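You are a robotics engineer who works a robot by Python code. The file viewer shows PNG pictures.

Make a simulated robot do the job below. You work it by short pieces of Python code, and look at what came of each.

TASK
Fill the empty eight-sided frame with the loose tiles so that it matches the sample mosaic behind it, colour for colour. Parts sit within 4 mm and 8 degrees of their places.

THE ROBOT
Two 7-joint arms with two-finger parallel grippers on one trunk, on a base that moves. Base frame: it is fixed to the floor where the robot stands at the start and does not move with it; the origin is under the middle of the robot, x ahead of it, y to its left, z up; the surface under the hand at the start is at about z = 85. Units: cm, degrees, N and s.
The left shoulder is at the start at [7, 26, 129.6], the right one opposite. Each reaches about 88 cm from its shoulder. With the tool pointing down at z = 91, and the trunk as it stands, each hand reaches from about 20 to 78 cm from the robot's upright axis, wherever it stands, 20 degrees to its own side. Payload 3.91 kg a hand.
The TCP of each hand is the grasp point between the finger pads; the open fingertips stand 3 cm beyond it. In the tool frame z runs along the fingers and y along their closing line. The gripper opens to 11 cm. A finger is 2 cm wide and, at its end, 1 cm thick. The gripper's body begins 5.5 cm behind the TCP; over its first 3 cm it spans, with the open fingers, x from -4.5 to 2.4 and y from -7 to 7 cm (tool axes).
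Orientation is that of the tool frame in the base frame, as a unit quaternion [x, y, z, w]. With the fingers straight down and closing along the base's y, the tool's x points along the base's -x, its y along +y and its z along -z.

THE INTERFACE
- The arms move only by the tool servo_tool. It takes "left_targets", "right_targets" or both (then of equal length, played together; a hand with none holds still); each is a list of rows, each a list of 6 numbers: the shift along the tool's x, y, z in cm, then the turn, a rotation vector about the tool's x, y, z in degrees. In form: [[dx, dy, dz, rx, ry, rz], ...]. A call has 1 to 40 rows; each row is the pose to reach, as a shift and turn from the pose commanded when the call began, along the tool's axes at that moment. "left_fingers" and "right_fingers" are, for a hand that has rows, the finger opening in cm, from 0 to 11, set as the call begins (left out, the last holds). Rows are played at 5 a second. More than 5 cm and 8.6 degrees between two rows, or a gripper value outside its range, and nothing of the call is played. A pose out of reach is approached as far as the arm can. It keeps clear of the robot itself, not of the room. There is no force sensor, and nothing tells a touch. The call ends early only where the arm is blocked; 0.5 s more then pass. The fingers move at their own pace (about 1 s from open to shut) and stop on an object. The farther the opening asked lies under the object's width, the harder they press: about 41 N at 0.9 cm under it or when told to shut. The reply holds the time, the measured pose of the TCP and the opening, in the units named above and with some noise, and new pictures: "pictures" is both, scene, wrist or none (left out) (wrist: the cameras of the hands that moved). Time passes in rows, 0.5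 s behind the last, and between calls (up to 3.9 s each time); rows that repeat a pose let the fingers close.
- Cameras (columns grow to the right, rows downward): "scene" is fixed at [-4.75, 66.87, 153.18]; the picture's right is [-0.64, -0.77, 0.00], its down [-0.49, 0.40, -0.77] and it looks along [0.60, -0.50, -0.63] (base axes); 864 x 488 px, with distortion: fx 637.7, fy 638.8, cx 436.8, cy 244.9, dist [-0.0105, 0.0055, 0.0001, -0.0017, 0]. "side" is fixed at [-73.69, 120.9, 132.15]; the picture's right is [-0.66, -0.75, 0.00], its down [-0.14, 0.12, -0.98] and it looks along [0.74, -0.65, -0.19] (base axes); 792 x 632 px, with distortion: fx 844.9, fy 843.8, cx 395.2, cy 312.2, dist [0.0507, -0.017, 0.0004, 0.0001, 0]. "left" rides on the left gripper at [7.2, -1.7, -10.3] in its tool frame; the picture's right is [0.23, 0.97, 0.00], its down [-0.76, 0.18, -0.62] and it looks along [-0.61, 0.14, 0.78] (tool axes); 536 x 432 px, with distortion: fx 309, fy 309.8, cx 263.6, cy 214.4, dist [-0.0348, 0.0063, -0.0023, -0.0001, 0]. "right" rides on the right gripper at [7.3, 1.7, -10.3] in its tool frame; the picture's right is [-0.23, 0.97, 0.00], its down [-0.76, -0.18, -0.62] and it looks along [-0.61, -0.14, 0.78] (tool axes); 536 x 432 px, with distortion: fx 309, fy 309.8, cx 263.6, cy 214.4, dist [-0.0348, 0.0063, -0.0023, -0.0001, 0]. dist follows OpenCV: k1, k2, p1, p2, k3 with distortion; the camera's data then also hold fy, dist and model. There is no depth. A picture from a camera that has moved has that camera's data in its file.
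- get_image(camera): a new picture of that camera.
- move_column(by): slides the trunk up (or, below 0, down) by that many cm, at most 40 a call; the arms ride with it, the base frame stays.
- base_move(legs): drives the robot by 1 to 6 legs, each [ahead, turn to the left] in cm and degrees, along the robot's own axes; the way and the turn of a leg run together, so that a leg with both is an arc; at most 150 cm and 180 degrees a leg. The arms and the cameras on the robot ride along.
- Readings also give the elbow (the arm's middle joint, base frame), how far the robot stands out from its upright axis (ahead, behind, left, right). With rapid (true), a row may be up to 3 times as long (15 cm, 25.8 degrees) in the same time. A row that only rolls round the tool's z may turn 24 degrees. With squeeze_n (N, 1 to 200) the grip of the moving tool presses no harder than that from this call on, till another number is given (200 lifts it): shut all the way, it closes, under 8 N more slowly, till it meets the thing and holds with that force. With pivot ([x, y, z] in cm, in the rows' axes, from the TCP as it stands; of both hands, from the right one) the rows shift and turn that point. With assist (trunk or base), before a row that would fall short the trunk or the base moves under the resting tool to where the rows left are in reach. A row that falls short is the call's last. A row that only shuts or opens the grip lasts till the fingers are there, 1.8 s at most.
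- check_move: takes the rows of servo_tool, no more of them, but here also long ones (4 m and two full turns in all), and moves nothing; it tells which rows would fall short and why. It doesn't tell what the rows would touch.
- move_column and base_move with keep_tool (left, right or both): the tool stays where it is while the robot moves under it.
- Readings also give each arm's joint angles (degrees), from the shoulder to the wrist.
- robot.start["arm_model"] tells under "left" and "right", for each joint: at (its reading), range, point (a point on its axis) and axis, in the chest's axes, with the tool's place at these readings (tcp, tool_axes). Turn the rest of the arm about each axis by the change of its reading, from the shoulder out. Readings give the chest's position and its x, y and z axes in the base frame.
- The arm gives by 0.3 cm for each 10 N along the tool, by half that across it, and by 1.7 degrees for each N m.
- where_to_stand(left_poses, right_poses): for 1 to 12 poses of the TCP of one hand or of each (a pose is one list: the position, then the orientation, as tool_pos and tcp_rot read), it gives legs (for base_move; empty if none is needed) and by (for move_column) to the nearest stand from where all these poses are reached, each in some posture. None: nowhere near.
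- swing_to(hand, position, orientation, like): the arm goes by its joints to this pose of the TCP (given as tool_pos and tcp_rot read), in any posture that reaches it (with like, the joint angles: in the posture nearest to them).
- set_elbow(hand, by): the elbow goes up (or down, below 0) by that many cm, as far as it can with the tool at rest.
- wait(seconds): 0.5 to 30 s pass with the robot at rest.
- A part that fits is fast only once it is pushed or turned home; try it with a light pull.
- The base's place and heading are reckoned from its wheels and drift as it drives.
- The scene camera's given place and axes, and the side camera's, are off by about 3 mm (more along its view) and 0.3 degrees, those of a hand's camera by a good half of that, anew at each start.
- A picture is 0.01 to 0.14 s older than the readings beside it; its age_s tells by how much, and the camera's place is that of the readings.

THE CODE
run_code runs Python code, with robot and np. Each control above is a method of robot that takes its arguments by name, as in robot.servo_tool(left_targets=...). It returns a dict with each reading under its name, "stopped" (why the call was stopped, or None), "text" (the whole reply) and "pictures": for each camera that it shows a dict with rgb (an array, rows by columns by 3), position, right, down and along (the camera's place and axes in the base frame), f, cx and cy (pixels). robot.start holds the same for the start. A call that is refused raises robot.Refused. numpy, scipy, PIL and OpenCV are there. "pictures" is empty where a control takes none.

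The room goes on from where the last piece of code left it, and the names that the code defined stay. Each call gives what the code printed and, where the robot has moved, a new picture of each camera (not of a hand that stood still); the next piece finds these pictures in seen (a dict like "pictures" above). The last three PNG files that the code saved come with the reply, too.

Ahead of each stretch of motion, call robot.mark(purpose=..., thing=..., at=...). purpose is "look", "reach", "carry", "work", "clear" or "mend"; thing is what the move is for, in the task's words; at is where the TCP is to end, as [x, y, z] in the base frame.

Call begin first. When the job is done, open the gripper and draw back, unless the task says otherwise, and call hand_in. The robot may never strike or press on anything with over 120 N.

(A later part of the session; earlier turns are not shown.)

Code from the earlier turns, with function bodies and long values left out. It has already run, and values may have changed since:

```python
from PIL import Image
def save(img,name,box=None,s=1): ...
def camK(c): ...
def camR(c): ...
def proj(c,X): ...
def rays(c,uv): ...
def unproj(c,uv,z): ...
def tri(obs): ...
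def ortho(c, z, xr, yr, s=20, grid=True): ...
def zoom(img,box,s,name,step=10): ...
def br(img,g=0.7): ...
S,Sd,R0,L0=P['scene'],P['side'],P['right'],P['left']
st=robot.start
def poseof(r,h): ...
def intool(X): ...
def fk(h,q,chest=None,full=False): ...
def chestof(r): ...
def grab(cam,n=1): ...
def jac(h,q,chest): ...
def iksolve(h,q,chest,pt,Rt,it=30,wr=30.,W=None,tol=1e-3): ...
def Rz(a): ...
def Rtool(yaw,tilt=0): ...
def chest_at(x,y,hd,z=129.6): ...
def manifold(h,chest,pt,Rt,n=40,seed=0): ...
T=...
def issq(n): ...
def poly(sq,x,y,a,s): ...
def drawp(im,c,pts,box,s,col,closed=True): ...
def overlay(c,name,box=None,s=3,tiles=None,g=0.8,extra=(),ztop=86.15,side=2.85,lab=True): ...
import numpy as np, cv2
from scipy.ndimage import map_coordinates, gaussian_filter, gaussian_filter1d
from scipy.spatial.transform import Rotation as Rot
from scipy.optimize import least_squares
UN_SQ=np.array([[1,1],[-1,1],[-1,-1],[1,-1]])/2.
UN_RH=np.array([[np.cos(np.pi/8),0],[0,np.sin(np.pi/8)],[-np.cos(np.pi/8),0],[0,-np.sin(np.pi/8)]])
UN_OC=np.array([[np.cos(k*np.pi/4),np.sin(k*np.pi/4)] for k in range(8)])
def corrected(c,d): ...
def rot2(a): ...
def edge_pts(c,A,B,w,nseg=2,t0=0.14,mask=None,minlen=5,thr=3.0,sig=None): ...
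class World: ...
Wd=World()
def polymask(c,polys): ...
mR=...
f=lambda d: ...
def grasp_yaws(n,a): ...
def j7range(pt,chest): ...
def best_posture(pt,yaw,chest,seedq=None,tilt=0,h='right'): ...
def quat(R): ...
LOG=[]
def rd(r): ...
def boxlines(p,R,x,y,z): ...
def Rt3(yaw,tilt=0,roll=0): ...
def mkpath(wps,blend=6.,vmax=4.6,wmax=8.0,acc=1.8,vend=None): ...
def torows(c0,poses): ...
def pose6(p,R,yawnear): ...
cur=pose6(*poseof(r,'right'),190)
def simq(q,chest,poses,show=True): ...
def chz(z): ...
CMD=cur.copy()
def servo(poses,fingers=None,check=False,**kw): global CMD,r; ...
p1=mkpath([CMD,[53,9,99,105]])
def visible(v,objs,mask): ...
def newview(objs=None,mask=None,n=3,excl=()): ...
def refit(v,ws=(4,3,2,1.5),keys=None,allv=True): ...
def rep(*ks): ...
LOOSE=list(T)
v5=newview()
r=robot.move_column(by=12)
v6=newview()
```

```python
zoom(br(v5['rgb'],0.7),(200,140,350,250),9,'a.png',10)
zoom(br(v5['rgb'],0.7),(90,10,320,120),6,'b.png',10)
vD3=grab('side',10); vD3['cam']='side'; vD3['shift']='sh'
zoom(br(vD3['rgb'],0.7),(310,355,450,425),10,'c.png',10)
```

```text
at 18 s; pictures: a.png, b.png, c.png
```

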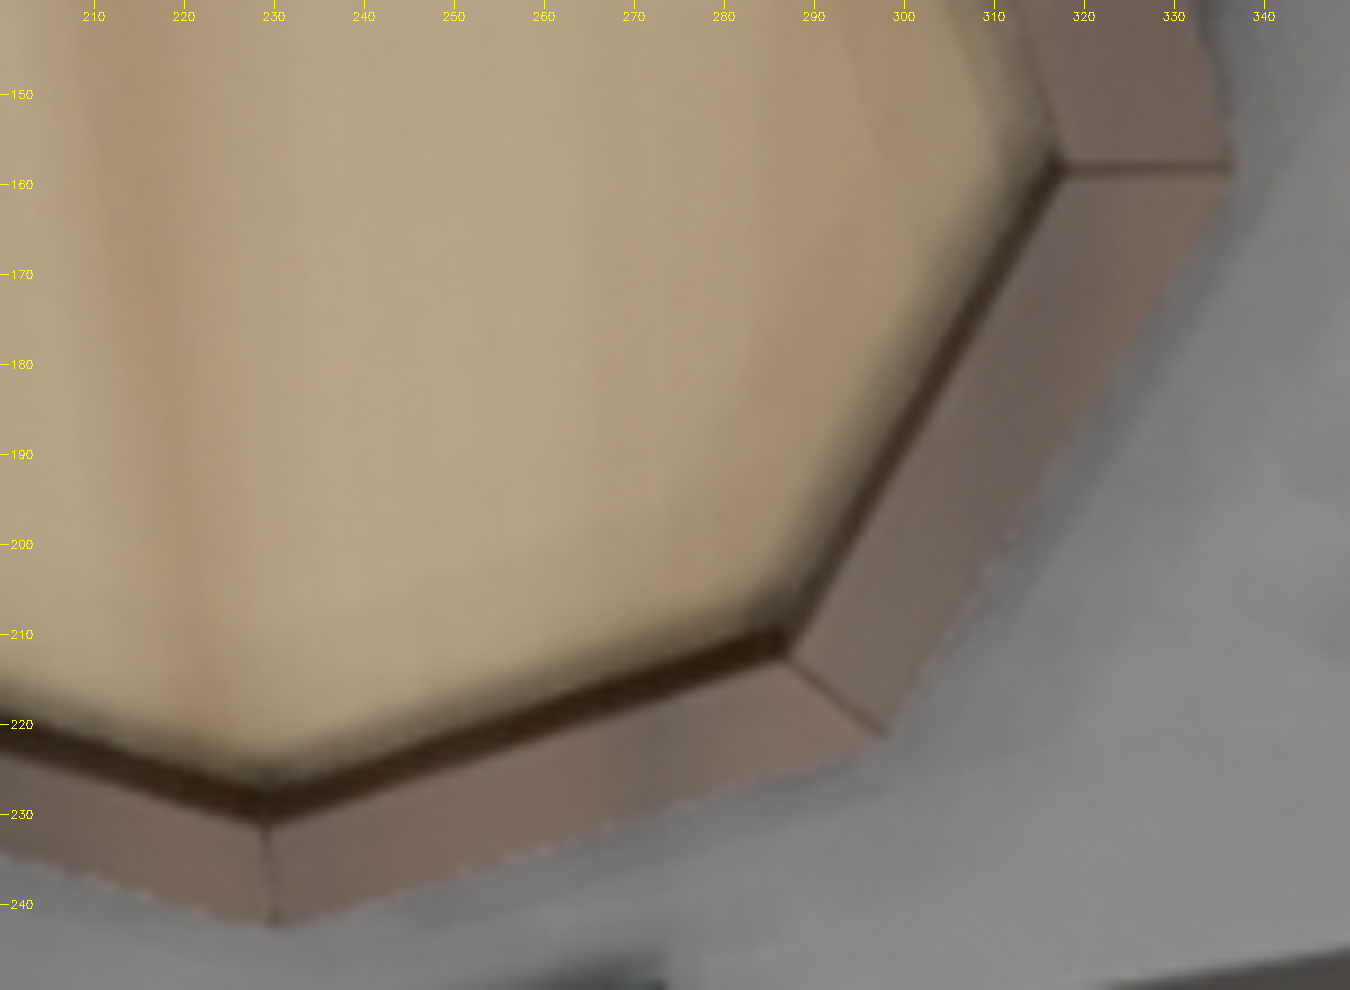

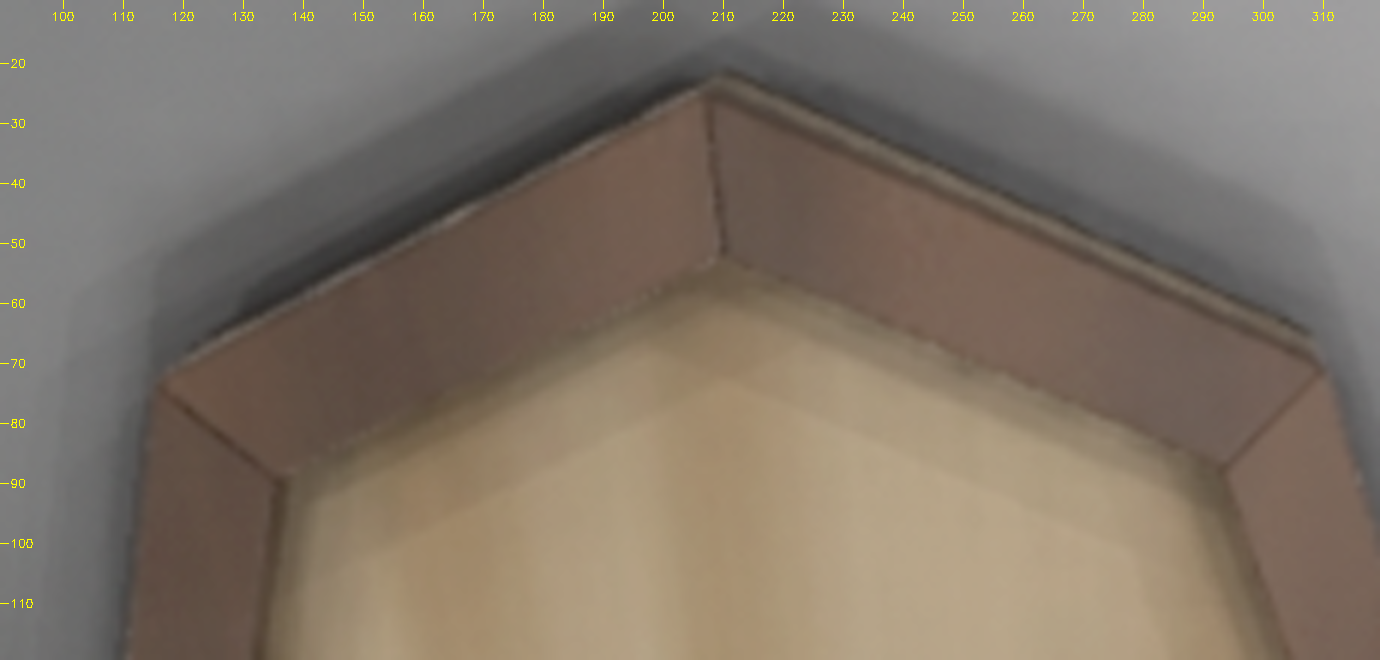

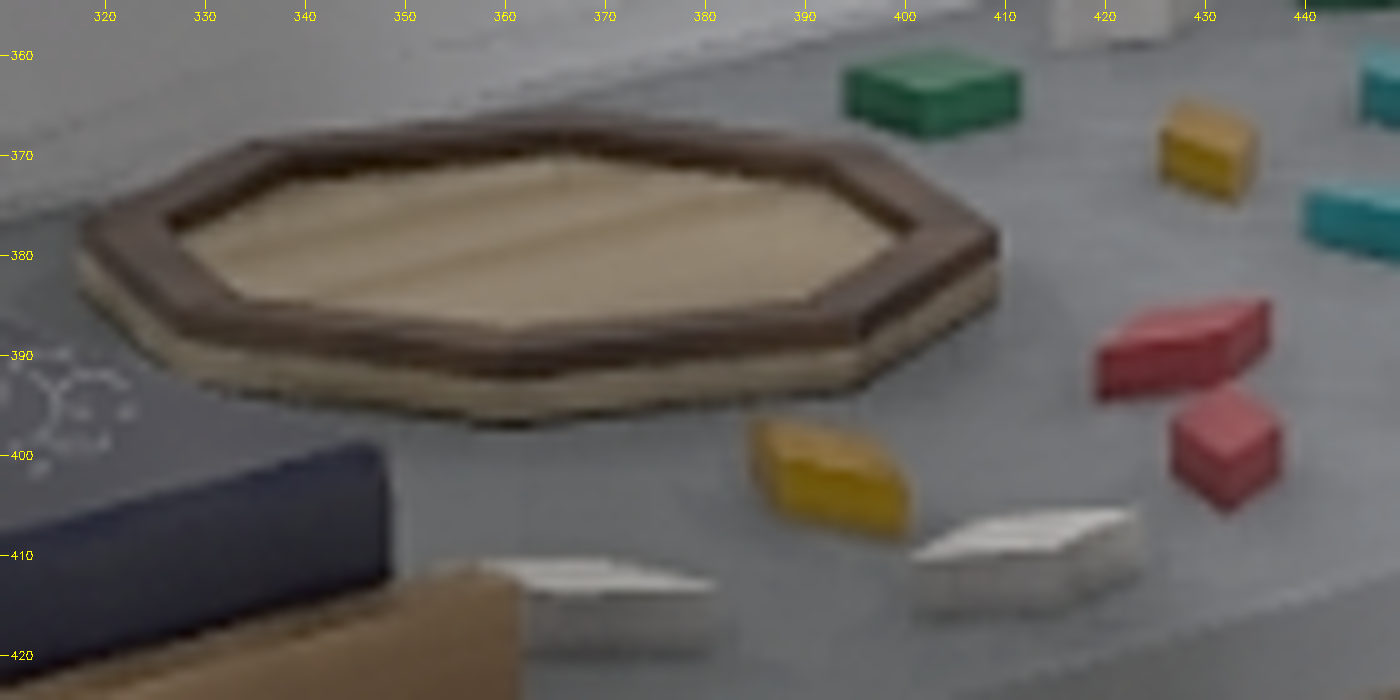

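```python
def edge2(c,A,B,w,out,mode='any',nseg=2,t0=0.14,mask=None,minlen=5,thr=3.0,sig=None,occ=None,col=None):
    if 'f32' not in c: c['f32']=c['rgb'].astype(np.float32)
    img=c['f32']; H,W=img.shape[:2]; res=[]
    ab=proj(c,np.array([A,B,(A+B)/2+0.05*out,(A+B)/2])); L=np.linalg.norm(ab[1]-ab[0])
    if ab.min()<-500 or L<minlen: return res
    nseg=int(np.clip(L//7,1,nseg))
    bs=np.linspace(t0,1-t0,nseg+1); off=np.arange(-w-2,w+2.01,0.25)
    for k in range(nseg):
        n=max(3,int(L*(bs[k+1]-bs[k]))); ts=np.linspace(bs[k],bs[k+1],n); X=A+ts[:,None]*(B-A); uv=proj(c,X)
        d=uv[-1]-uv[0]; d/=np.linalg.norm(d); nn=np.array([d[1],-d[0]])
        if nn@(ab[2]-ab[3])<0: nn=-nn
        g=uv[:,None,:]+off[None,:,None]*nn
        if g[...,0].min()<1 or g[...,1].min()<1 or g[...,0].max()>W-2 or g[...,1].max()>H-2: continue
        if mask is not None and mask[np.round(g[...,1]).astype(int),np.round(g[...,0]).astype(int)].mean()>0.02: continue
        if occ is not None and occ(X[[0,n//2,-1]]): continue
        pr=cv2.remap(img,g[...,0].astype(np.float32),g[...,1].astype(np.float32),cv2.INTER_CUBIC).mean(0)
        D=lambda a,o=1,s_=2.0: gaussian_filter1d(a,s_,axis=0,order=o,mode='nearest')*4**o
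        lum=pr@np.array([.3,.59,.11]); th=thr
        if mode=='any': m=np.linalg.norm(D(pr),axis=1)
        elif mode=='lum+': m=D(lum)
        elif mode=='lum-': m=-D(lum)
        elif mode=='ridge': m=D(lum-lum.mean(),2,3.0); th=1.5
        elif mode=='rg+': m=D(100*(pr[:,0]-pr[:,1])/(lum+5),1,3.); th=0.6
        elif mode=='rb-': m=-D(pr[:,0]-pr[:,2],1,3.); th=1.5
        ok=np.abs(off)<=w
        pk=[i for i in range(1,len(m)-1) if ok[i] and m[i]>=m[i-1] and m[i]>m[i+1] and m[i]>th]
        if not pk: continue
        s_=sig or w*0.8
        i=max(pk,key=lambda i:m[i]*np.exp(-0.5*(off[i]/s_)**2))
        dd=0.5*(m[i-1]-m[i+1])/(m[i-1]-2*m[i]+m[i+1]); tm=(bs[k]+bs[k+1])/2
        res.append((tm,proj(c,A+tm*(B-A))+(off[i]+dd*0.25)*nn,nn,m[i]))
    return res
def inconvex(V,Pq,m=0):
    E=np.roll(V,-1,0)-V; N=np.c_[E[:,1],-E[:,0]]; N/=np.linalg.norm(N,axis=1,keepdims=True)
    return (np.einsum('pkj,kj->pk',Pq[:,None,:]-V[None],N)<m).all(1)
def W_pts(s,obj,kind,loc,p=None):
    p=p or s.p
    x,y,a=p[obj][:3]
    if obj.startswith('F'):
        rr,z={'it':(p['fr'][0],p['fz'][0]),'ib':(p['fr'][0],p['fz'][1]),'ot':(p['fr'][1],p['fz'][0]),'ob':(p['fr'][1],p['zt'][0]),'mi':(1,p['fz'][0])}[kind]
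    else:
        rr=p['s'][0 if issq(obj) else 1]
        z=(p['fz'][1] if 'f' in obj else p['zt'][0])+(p['h'][0] if kind=='t' else 0)
    xy=np.asarray(loc)*rr@rot2(a)+[x,y]
    return np.c_[xy,np.full(len(xy),z)]
World.pts=W_pts
def UN(o): return UN_SQ if issq(o) else UN_RH
def W_measure(s,v,w,objs=None):
    if 'f32' not in v: v['f32']=v['rgb'].astype(np.float32)
    c=s.cam(v); res=[]; C=c['position']
    infr=[o for o in v['objs'] if 'f' in o]
    prs={o:s.pts(o,'t',UN(o)) for o in infr}
    def mkocc(me,m):
        def occ(X):
            for o,Pt in prs.items():
                if o==me: continue
                zt=Pt[0,2]
                for f in(0,0.33,0.66,1):
                    if X[0,2]>zt-0.05: break
                    Q=X+(C-X)*((zt-X[:,2:3])*f/(C[2]-X[:,2:3]))
                    if inconvex(Pt[:,:2],Q[:,:2],m).any(): return True
            if me and X[0,2]<s.p['fz'][0]-0.1:
                Q=X+(C-X)*((s.p['fz'][0]-X[:,2:3])/(C[2]-X[:,2:3]))
                if not inconvex(s.pts('F','it',UN_OC)[:,:2],Q[:,:2],-0.25).all(): return True
            return False
        return occ
    def wid(Pa,Pb,i,j):
        ua=proj(c,np.array([Pa[i],Pa[j],(Pb[i]+Pb[j])/2])); d=ua[1]-ua[0]; d=d/(np.linalg.norm(d)+1e-9); q=ua[2]-ua[0]; return abs(d[0]*q[1]-d[1]*q[0])
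    for o in (objs or v['objs']):
        if o.startswith('F'):
            U=UN_OC; Pi={k:s.pts(o,k,U) for k in('it','ib','ot','ob')}; oc=mkocc(None,0.3) if infr else None
            for i in range(8):
                j=(i+1)%8; e=Pi['it'][j]-Pi['it'][i]; nrm=np.array([e[1],-e[0],0]);nrm/=np.linalg.norm(nrm); ks=[]
                wi=wid(Pi['it'],Pi['ib'],i,j); wo=wid(Pi['ot'],Pi['ob'],i,j)
                if nrm@(C-Pi['it'][i])>0: ks.append(('it','rg+',max(w,2)))
                elif wi>2.2: ks+=[('it','lum+',max(w,2.5)),('ib','lum-',min(w,1.5))]
                if nrm@(C-Pi['ot'][i])<0: ks.append(('ot','rb-',max(w,2)))
                elif wo>7: ks+=[('ot','lum-',min(w,1.5))]
                for k,md,ww in ks:
                    for t,uv,nn,m in edge2(c,Pi[k][i],Pi[k][j],ww,nrm,md,4,0.08,v['mask'],occ=oc):
                        res.append((o,k,U[i]+t*(U[j]-U[i]),uv,nn,m))
                r0,r1=s.p['fr']; A,B=s.pts(o,'mi',np.array([U[i]*r0,U[i]*r1])); e=B-A
                for t,uv,nn,m in edge2(c,A,B,max(w,2),np.array([e[1],-e[0],0]),'ridge',3,0.15,v['mask'],minlen=9,occ=oc):
                    res.append((o,'mi',U[i]*(r0+t*(r1-r0)),uv,nn,m))
        else:
            U=UN(o); Pt=s.pts(o,'t',U);Pb=s.pts(o,'b',U); oc=mkocc(o,0.2) if 'f' in o else None
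            for i in range(4):
                j=(i+1)%4; e=Pt[j]-Pt[i]; nrm=np.array([e[1],-e[0],0]); nrm/=np.linalg.norm(nrm)
                if nrm@(C-Pt[i])<=0: ks=[('t',w,'any')]
                else:
                    wd=wid(Pt,Pb,i,j)
                    ks=[('t',min(w,wd*.45),'any'),('b',min(w,wd*.45),'any')] if wd>3.2 else ([('b',w,'any')] if (wd<1.2 or w>2) else [])
                for k,ww,md in ks:
                    Pp=Pt if k=='t' else Pb
                    if 'f' in o and k=='t': md='lum-'
                    for t,uv,nn,m in edge2(c,Pp[i],Pp[j],ww,nrm,md,4,0.12,v['mask'],occ=oc):
                        res.append((o,k,U[i]+t*(U[j]-U[i]),uv,nn,m))
    G={}
    for o,k,loc,uv,nn,m in res: G.setdefault((o,k),[]).append(np.r_[loc,uv,nn,m])
    s.meas[v['id']]={k:np.array(a) for k,a in G.items()}
    return len(res)
World.measure=W_measure
Wd.p['fr'][:]=[7.8,9.55]; Wd.p['fz'][:]=[86.45,85.9]
for w in(2.5,2,1.5,1.5):
    for u in Wd.views: Wd.measure(u,w)
    Wd.solve(list(Wd.p),it=2)
print([round(1.48*np.median(np.abs(Wd.vres(v,Wd.p))),2) for v in Wd.views])
rep('F','fr','fz','zt','h','s','m_right','sh')
def byk(v):
    c=Wd.cam(v); D={}
    for (o,k),a in Wd.meas[v['id']].items():
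        D.setdefault(k,[]).extend(((a[:,2:4]-proj(c,Wd.pts(o,k,a[:,:2])))*a[:,4:6]).sum(1))
    print({k:(len(x),round(float(np.median(x)),2),round(float(np.std(x)),2)) for k,x in D.items()})
byk(v5);byk(v6)
Wd.show(v5,'a.png',(60,0,536,290),3)
```

```text
[np.float64(0.15), np.float64(0.13), np.float64(0.19), np.float64(0.13), np.float64(0.18), np.float64(0.2), np.float64(0.17)]
F [56.41  14.246  2.191] [0.049 0.049 0.103]
fr [7.914 9.493] [0.016 0.019]
fz [86.548 85.906] [0.117 0.118]
zt [85.066] [0.118]
h [1.148] [0.01]
s [2.873 2.888] [0.012 0.009]
m_right [-0.085  0.089  0.426 -0.132  0.063  0.167] [0.048 0.079 0.089 0.054 0.071 0.073]
sh [-0.251 -0.216  0.224  0.   ] [0.064 0.062 0.072 0.027]
{'b': (25, 0.19, 0.56), 't': (32, -0.06, 0.21), 'mi': (17, 0.0, 0.23), 'it': (28, 0.06, 0.31), 'ib': (16, -0.03, 0.07), 'ot': (19, -0.11, 0.11)}
{'t': (55, -0.0, 0.19), 'b': (23, -0.12, 0.57), 'ot': (23, -0.0, 0.13), 'mi': (12, -0.1, 0.25), 'it': (20, 0.05, 0.46), 'ib': (8, -0.05, 0.05)}
at 18 s; pictures: a.png
```

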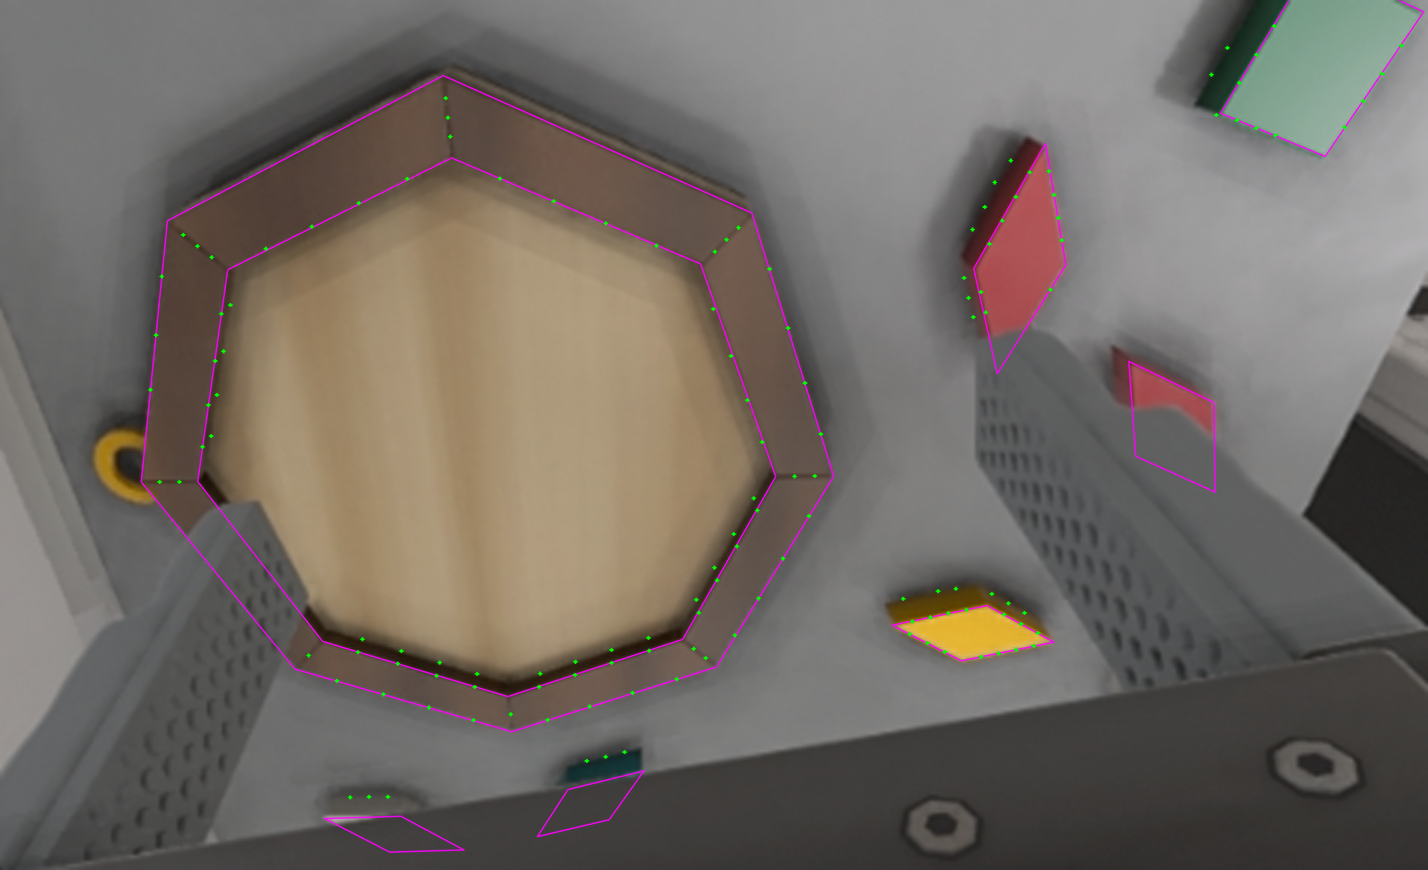

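```python
C_T=np.array([7.3,1.7,-10.3])
Ms=[];Cs=[]
for v in Wd.views:
    if v['cam']=='right':
        rr=v.get('rd') or {0:st,3:LOG[0],4:LOG[1]}[v['id']]; p_,R_=poseof(rr,'right'); Ms.append(camR(v)@R_); Cs.append((v['position']-p_)@R_)
print(np.array(Cs)); print(np.degrees((Rot.from_matrix(np.array(Ms))*Rot.from_matrix(np.array(Ms)).mean().inv()).as_rotvec()))
M_CT=Rot.from_matrix(np.array(Ms)).mean().as_matrix(); print(np.array2string(M_CT,precision=4))
def toolcam(v,m=None):
    c=dict(v); c['position']=C_T.copy(); c['right'],c['down'],c['along']=M_CT
    return corrected(c,Wd.p['m_right'] if m is None else m)
avg=dict(v5); avg['rgb']=np.median([v['rgb'] for v in Wd.views if v['cam']=='right'],0).astype(np.uint8)
def showtool(v,name,box,s,lines,g=0.7,m=None):
    c=toolcam(v,m); box=np.array(box)
    im=cv2.resize(br(c['rgb'],g)[box[1]:box[3],box[0]:box[2]],None,fx=s,fy=s,interpolation=cv2.INTER_CUBIC).copy()
    for l in lines: drawp(im,c,np.array(l,float),box,s,(0,255,255))
    if name: Image.fromarray(im).save(name)
    return im
def padlines(o): return [[[1,sg*o/2,-3],[1,sg*o/2,3],[-1,sg*o/2,3],[-1,sg*o/2,-3]] for sg in(1,-1)]+[[[1,sg*o/2,3],[1,sg*(o/2+1),3],[1,sg*(o/2+1),0],[1,sg*o/2,0]] for sg in(1,-1)]
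a=showtool(v5,None,(70,150,180,260),7,padlines(11)); b=showtool(v5,None,(370,95,480,205),7,padlines(11))
save(np.concatenate([a,b],1),'a.png')
a=showtool(v5,None,(70,150,180,260),7,[]); b=showtool(v5,None,(370,95,480,205),7,[])
save(np.concatenate([a,b],1),'b.png')
```

```text
[[  7.13   1.74 -10.36]
 [  7.18   1.71 -10.28]
 [  7.32   1.75 -10.32]
 [  7.25   1.66 -10.31]
 [  7.37   1.69 -10.33]]
[[-0.02  0.13  0.05]
 [ 0.08 -0.02 -0.06]
 [ 0.   -0.06  0.08]
 [-0.02 -0.02 -0.06]
 [-0.04 -0.03 -0.01]]
[[-0.2269  0.9739 -0.0007]
 [-0.7614 -0.1779 -0.6234]
 [-0.6072 -0.1409  0.7819]]
at 18 s; pictures: a.png, b.png
```

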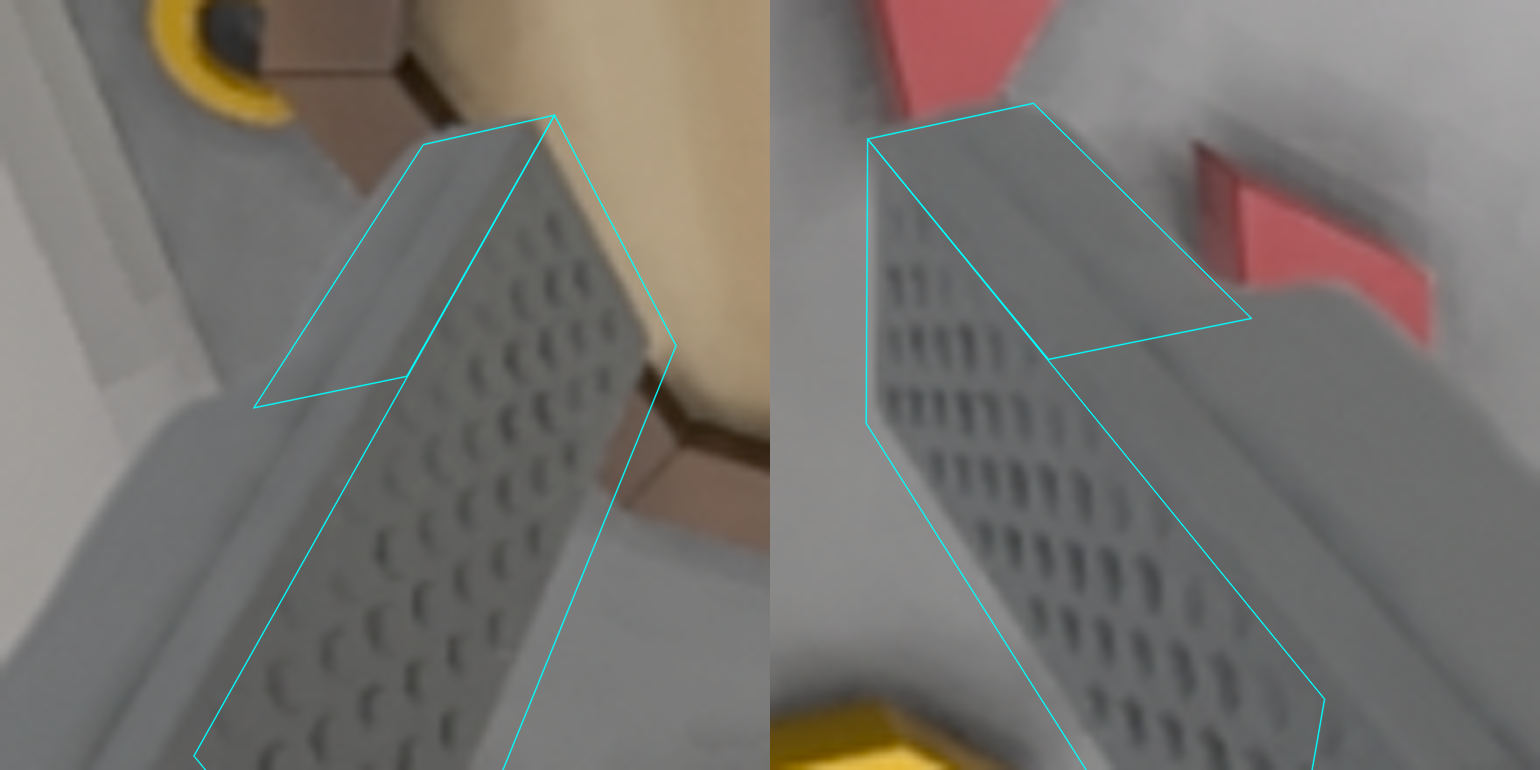

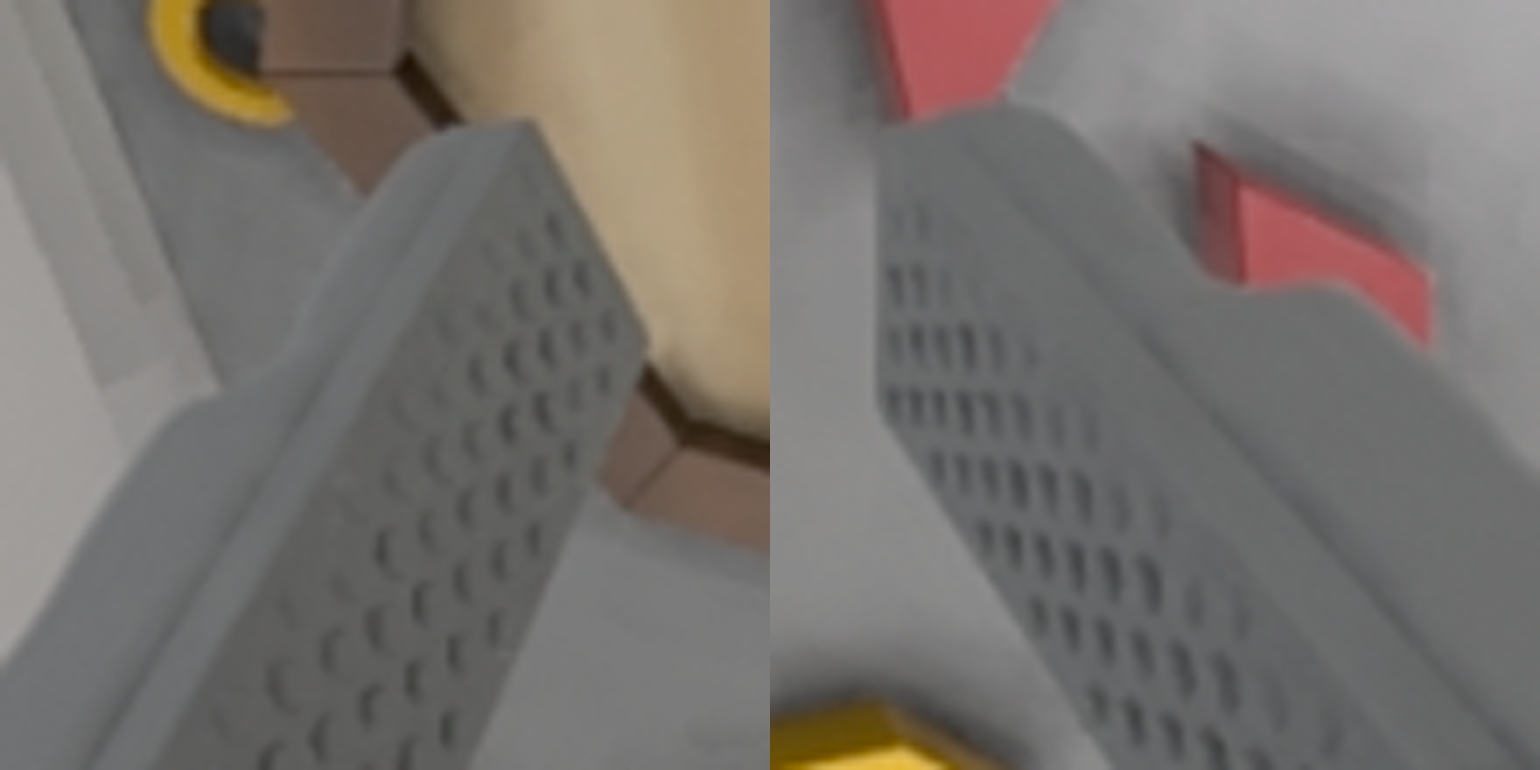

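```python
def camtool(v,yawnear=None):
    R=camR(v).T@M_CT; U,_,V_=np.linalg.svd(R); R=U@V_
    return pose6(v['position']-R@C_T,R,CMD[3] if yawnear is None else yawnear)
print(camtool(v5),camtool(v6),CMD)
p2=mkpath([CMD,[49,-24,111.5,45]])
Q=simq(r['right_joint angles'],chestof(r),p2)
robot.mark(purpose='look',thing='sample mosaic',at=[49,-24,111.5])
servo(p2,check=True); print(r['stands out'])
v7=newview(n=6); print(camtool(v7))
Wd.show(v7,'a.png',(40,0,536,290),3,dots=False)
```

```text
[ 52.96   9.12  99.04 104.92   0.21   0.24] [ 53.12   9.02 111.08 104.96   0.24   0.26] [ 53.   9. 111. 105.   0.   0.]
min [  92.   52. -125.   96.  -83.   -4.   60.    0.   26.  -27.  141.] 
max [115.5  92.5 -98.9 124.4 -68.8  -0.8  67.9   0.   47.1 -12.9 146.3] 
end [ 92.  93. -99.  96. -83.  -1.  60.   0.  26. -27. 141.]
t 20.5 stopped None n 10 meas [ 49.02 -23.7  111.55  44.92   0.     0.  ] err [ 0.02  0.3   0.05 -0.08  0.    0.  ] open 11.0 
   q [109.1, 92.5, -115.9, 96.1, -83.4, -1.7, 60.0] elbow [26.05, -26.98, 141.1] chest z 141.98
[58.3, 28.4, 54.0, 71.8]
[ 49.1  -23.79 111.5   44.83   0.09   0.12]
at 20 s; pictures: scene, right, side, a.png
```

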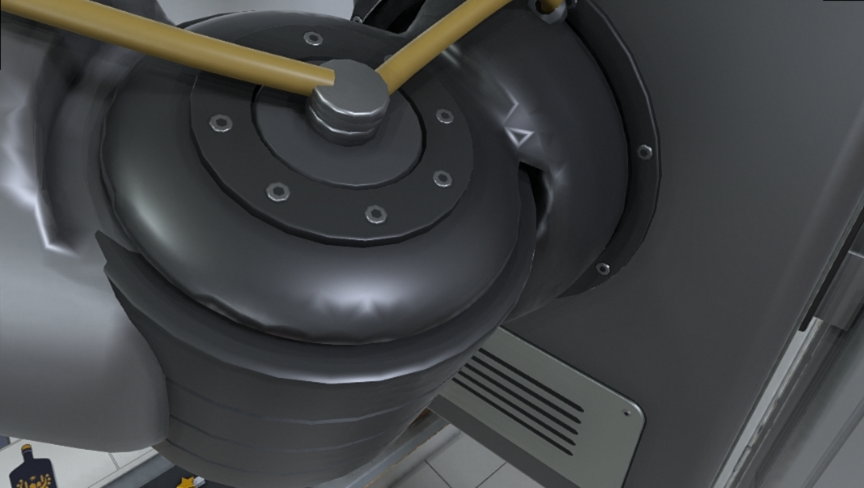

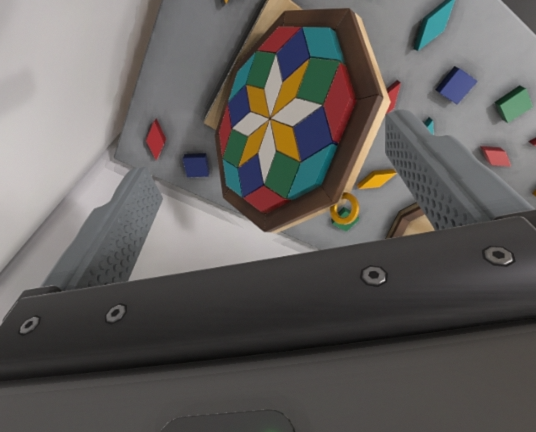

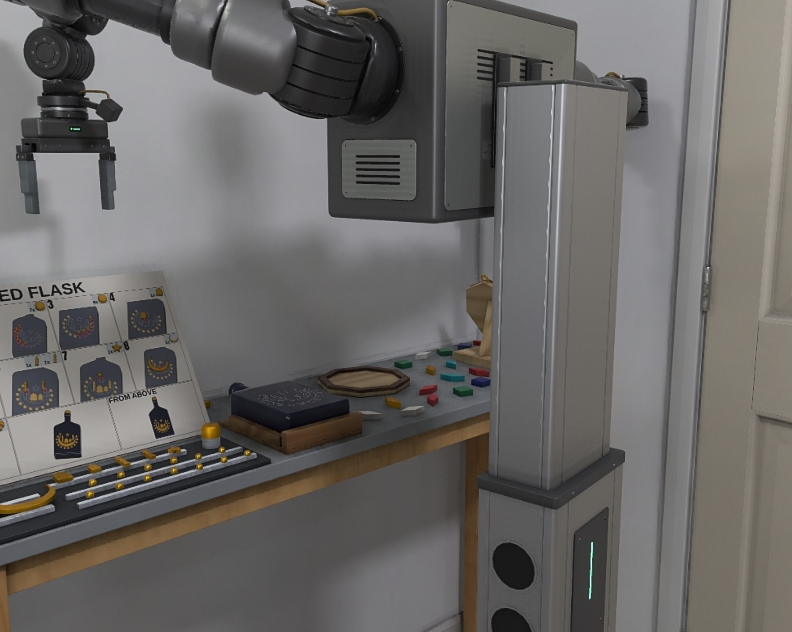

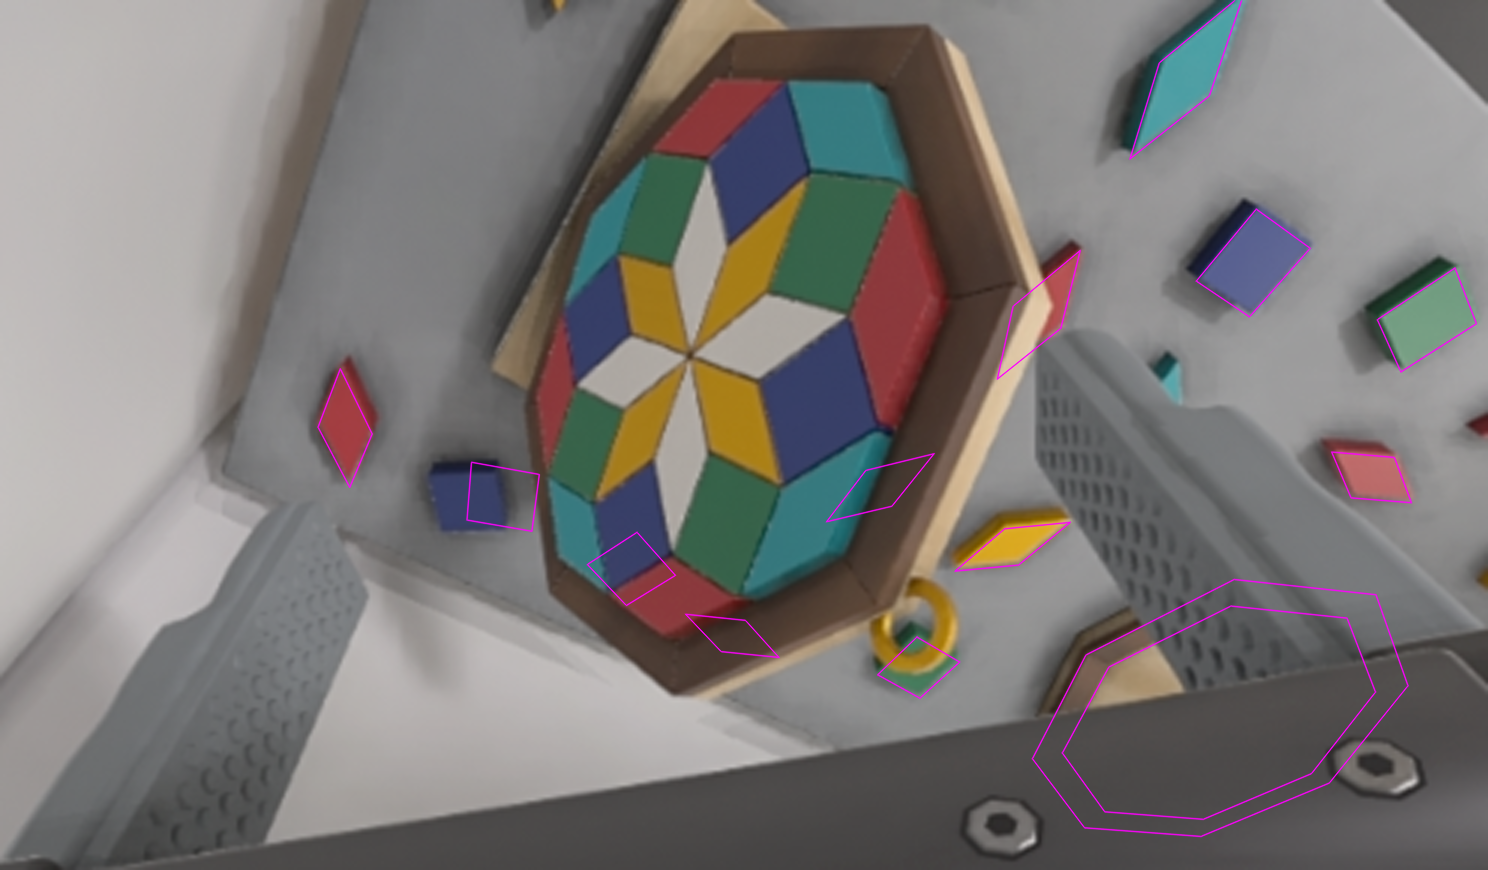

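```python
v7['objs']=['R4','B4','T4','B2','G1','R2','Y3']
Wd.p['B4'][:]=[*unproj(Wd.cam(v7),[(470+.5)/3-.5+40,(502+.5)/3-.5],86.2)[0][:2],10]; Wd.prior['B4']=(Wd.p['B4'].copy(),np.array([2,2,30.]))
refit(v7); rep('R4','B4','T4','m_right','zt')
c7=Wd.cam(v7)
tips=np.array([(782,483),(847,316),(809,176),(708,160),(620,256),(576,388),(596,499),(671,553),(689,355)],float); tips=(tips+.5)/3-.5+[40,0]
def sample_pts(x,sg):
    Rs=Rot.from_euler('zx',[0,0]).as_matrix()
    Rs=Rz(x[3])@Rot.from_euler('x',-x[4],degrees=True).as_matrix()
    right=Rs@[1,0,0]; up=Rs@[0,0,1]   # viewer stands at -y and looks along +y
    a=sg*np.arange(8)*np.pi/4+np.radians(x[5])
    Pq=np.r_[x[:3]+5.6*(np.sin(a)[:,None]*right+np.cos(a)[:,None]*up),[x[:3]]]
    return Pq,right,up
for sg in(1,-1):
    o=least_squares(lambda x:(proj(c7,sample_pts(x,sg)[0])-tips).ravel(),[51.5,-22,96,0,22,0]); print(sg,o.x,np.sqrt(2*o.cost/18))
    if sg==1 or o.cost<best.cost: best=o;bsg=sg
XS=best.x; _,s_right,s_up=sample_pts(XS,bsg); s_n=np.cross(s_right,s_up); print('normal',s_n)
g=(np.arange(880)+.5)/40-11; A,B=np.meshgrid(g,-g)
uv=proj(c7,XS[:3]+A[...,None]*s_right+B[...,None]*s_up).astype(np.float32)
SAMPLE=cv2.remap(v7['rgb'],uv[...,0],uv[...,1],cv2.INTER_CUBIC); save(br(SAMPLE,0.8),'a.png')
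Wd.show(v7,'b.png',(0,60,300,300),4)
```

```text
view 7 n 103 res 0.13 vcorr [-0.01  0.02  0.   -0.07 -0.02 -0.04]
R4 [ 64.42  -30.275  22.355] [0.079 0.071 0.63 ]
B4 [ 65.133 -24.522  34.489] [0.074 0.071 1.527]
T4 [ 37.626 -10.753   6.136] [0.045 0.039 0.467]
m_right [-0.048  0.079  0.418 -0.16  -0.001  0.217] [0.043 0.077 0.086 0.049 0.059 0.064]
zt [85.081] [0.115]
1 [ 51.61 -21.09  94.79  31.79 -47.24 130.13] 6.038428531605622
-1 [ 51.4  -21.81  95.78  -0.56  27.92  -0.2 ] 0.48958121980321356
normal [-0.01 -0.88  0.47]
at 20 s; pictures: a.png, b.png
```

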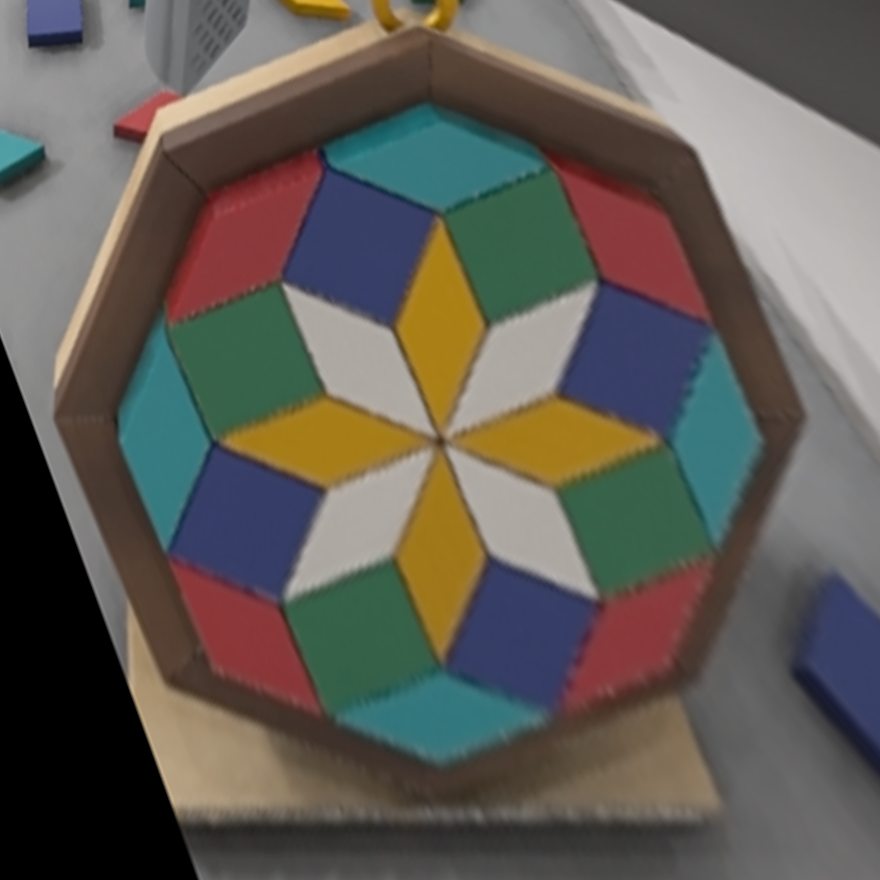

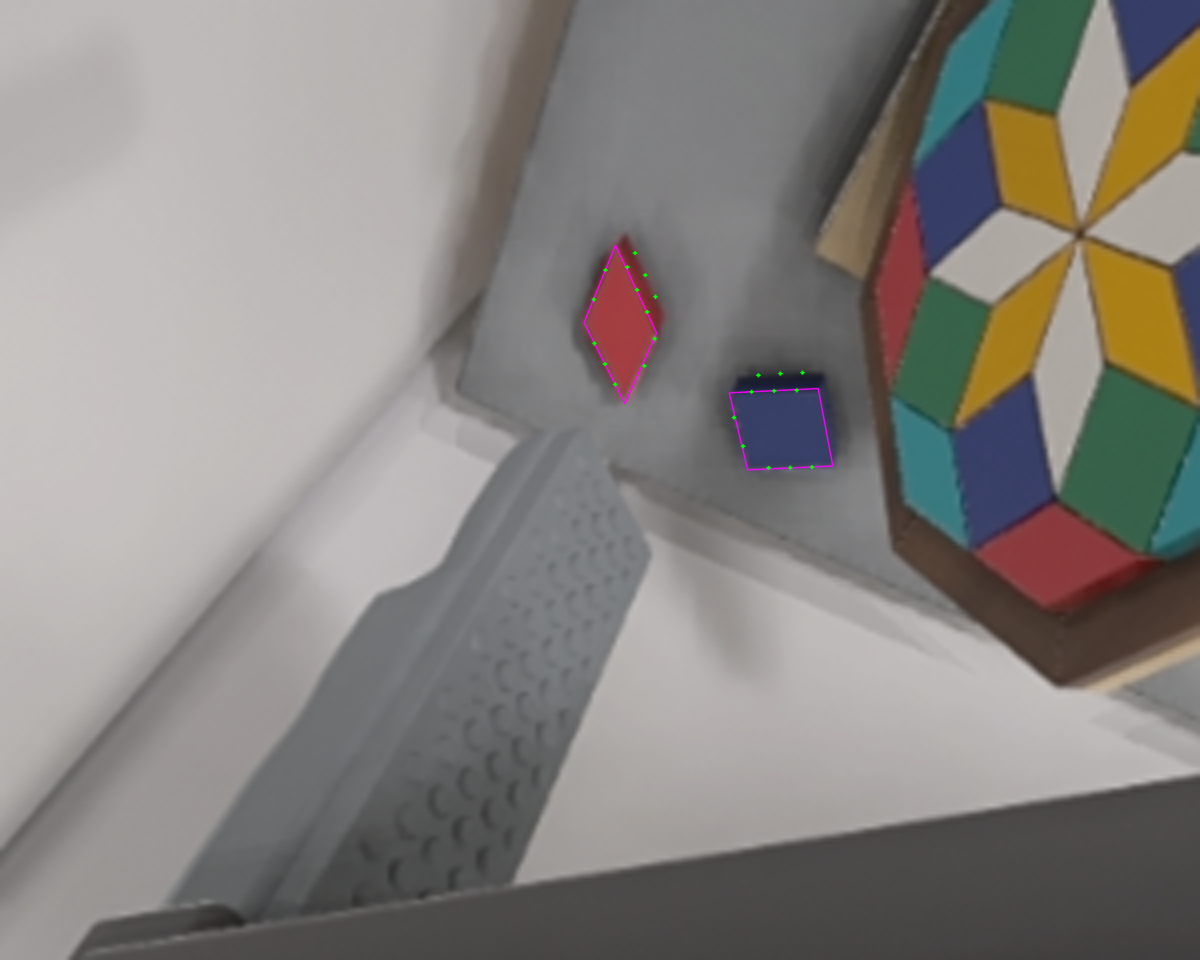

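```python
for uv in [(107,148),(62,198),(30,236),(0,272)]:
    d=rays(c7,uv)[0]; C=c7['position']; print(uv,[(C+d*(x-C[0])/d[0]) for x in(71,72,73)])
print('table corner',unproj(c7,[[114,157],[143,60],[243,217]],85.08))
cD=Wd.cam(vD3)
for uv in [(480,200),(481,330),(484,20),(477,200)]:
    dd=rays(cD,uv)[0]; print([(cD['position']+dd*(y-cD['position'][1])/dd[1]) for y in(-36,-37,-38)])
def profile(img,p0,p1,n=40): 
    t=np.linspace(0,1,n); return map_coordinates(img.mean(2),[p0[1]+t*(p1[1]-p0[1]),p0[0]+t*(p1[0]-p0[0])],order=1)
print(np.arange(470,492)); print(Sd['rgb'][150:200,470:492].mean((0,2)).round(0)); print(Sd['rgb'][10:40,470:492].mean((0,2)).round(0))
# slots
def slots(F=None,R=None):
    F=Wd.p['F'] if F is None else F; p=(R or Wd.p['fr'][0])/2.6131; S_={}
    for k in range(8):
        a=F[2]+45*k; u=np.array([np.cos(np.radians(a)),np.sin(np.radians(a))])
        S_['s%d'%k]=('YW'[k%2],np.r_[F[:2]+u*p*0.92388,a])
        S_['o%d'%k]=('TR'[k%2],np.r_[F[:2]+u*p*(1.84776+0.38268),a+90])
        a+=22.5; u=np.array([np.cos(np.radians(a)),np.sin(np.radians(a))])
        S_['q%d'%k]=('BG'[k%2],np.r_[F[:2]+u*p*1.70711,a+45])
    return S_
COL={'Y':(230,175,30),'W':(235,235,235),'T':(50,150,155),'R':(175,55,60),'B':(55,60,130),'G':(60,125,80)}
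im=np.full((880,880,3),60,np.uint8)
for k,(cn,pz) in slots(np.zeros(3)).items():
    v=poly(cn in'GB',*pz,2.88); q=np.c_[440-v[:,1]*40,440-v[:,0]*40]; cv2.fillPoly(im,[np.round(q*16).astype(np.int32)],COL[cn],cv2.LINE_AA,4); cv2.putText(im,k,tuple((q.mean(0)+[-10,5]).astype(int).tolist()),0,0.5,(0,0,0),1)
save(np.concatenate([br(SAMPLE,0.8),im],1),'a.png')
```

```text
(107, 148) [array([ 71.  , -35.92,  82.64]), array([ 72.  , -36.21,  81.25]), array([ 73.  , -36.51,  79.86])]
(62, 198) [array([ 71.  , -36.1 ,  94.62]), array([ 72.  , -36.41,  93.66]), array([ 73.  , -36.71,  92.7 ])]
(30, 236) [array([ 71.  , -36.07, 100.68]), array([ 72.  , -36.38,  99.93]), array([ 73.  , -36.68,  99.18])]
(0, 272) [array([ 71.  , -36.04, 105.06]), array([ 72.  , -36.35, 104.47]), array([ 73.  , -36.65, 103.88])]
table corner [[ 70.08 -34.26  85.08]
 [ 56.54 -34.7   85.08]
 [ 70.03 -14.67  85.08]]
[array([ 72.29, -36.  , 120.07]), array([ 73.22, -37.  , 119.99]), array([ 74.16, -38.  , 119.91])]
[array([ 71.06, -36.  ,  86.95]), array([ 71.99, -37.  ,  86.66]), array([ 72.92, -38.  ,  86.38])]
[array([ 72.21, -36.  , 162.84]), array([ 73.14, -37.  , 163.03]), array([ 74.08, -38.  , 163.23])]
[array([ 73.31, -36.  , 120.03]), array([ 74.26, -37.  , 119.95]), array([ 75.2 , -38.  , 119.87])]
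[470 471 472 473 474 475 476 477 478 479 480 481 482 483 484 485 486 487 488 489 490 491]
[79. 80. 80. 80. 81. 81. 82. 83. 82. 81. 82. 83. 82. 81. 80. 79. 79. 78. 78. 79. 78. 77.]
[150. 149. 149. 149. 150. 150. 149. 147. 146. 140. 131. 124. 120. 112. 109. 119. 123. 130. 139. 145. 147. 149.]
at 20 s; pictures: a.png
```

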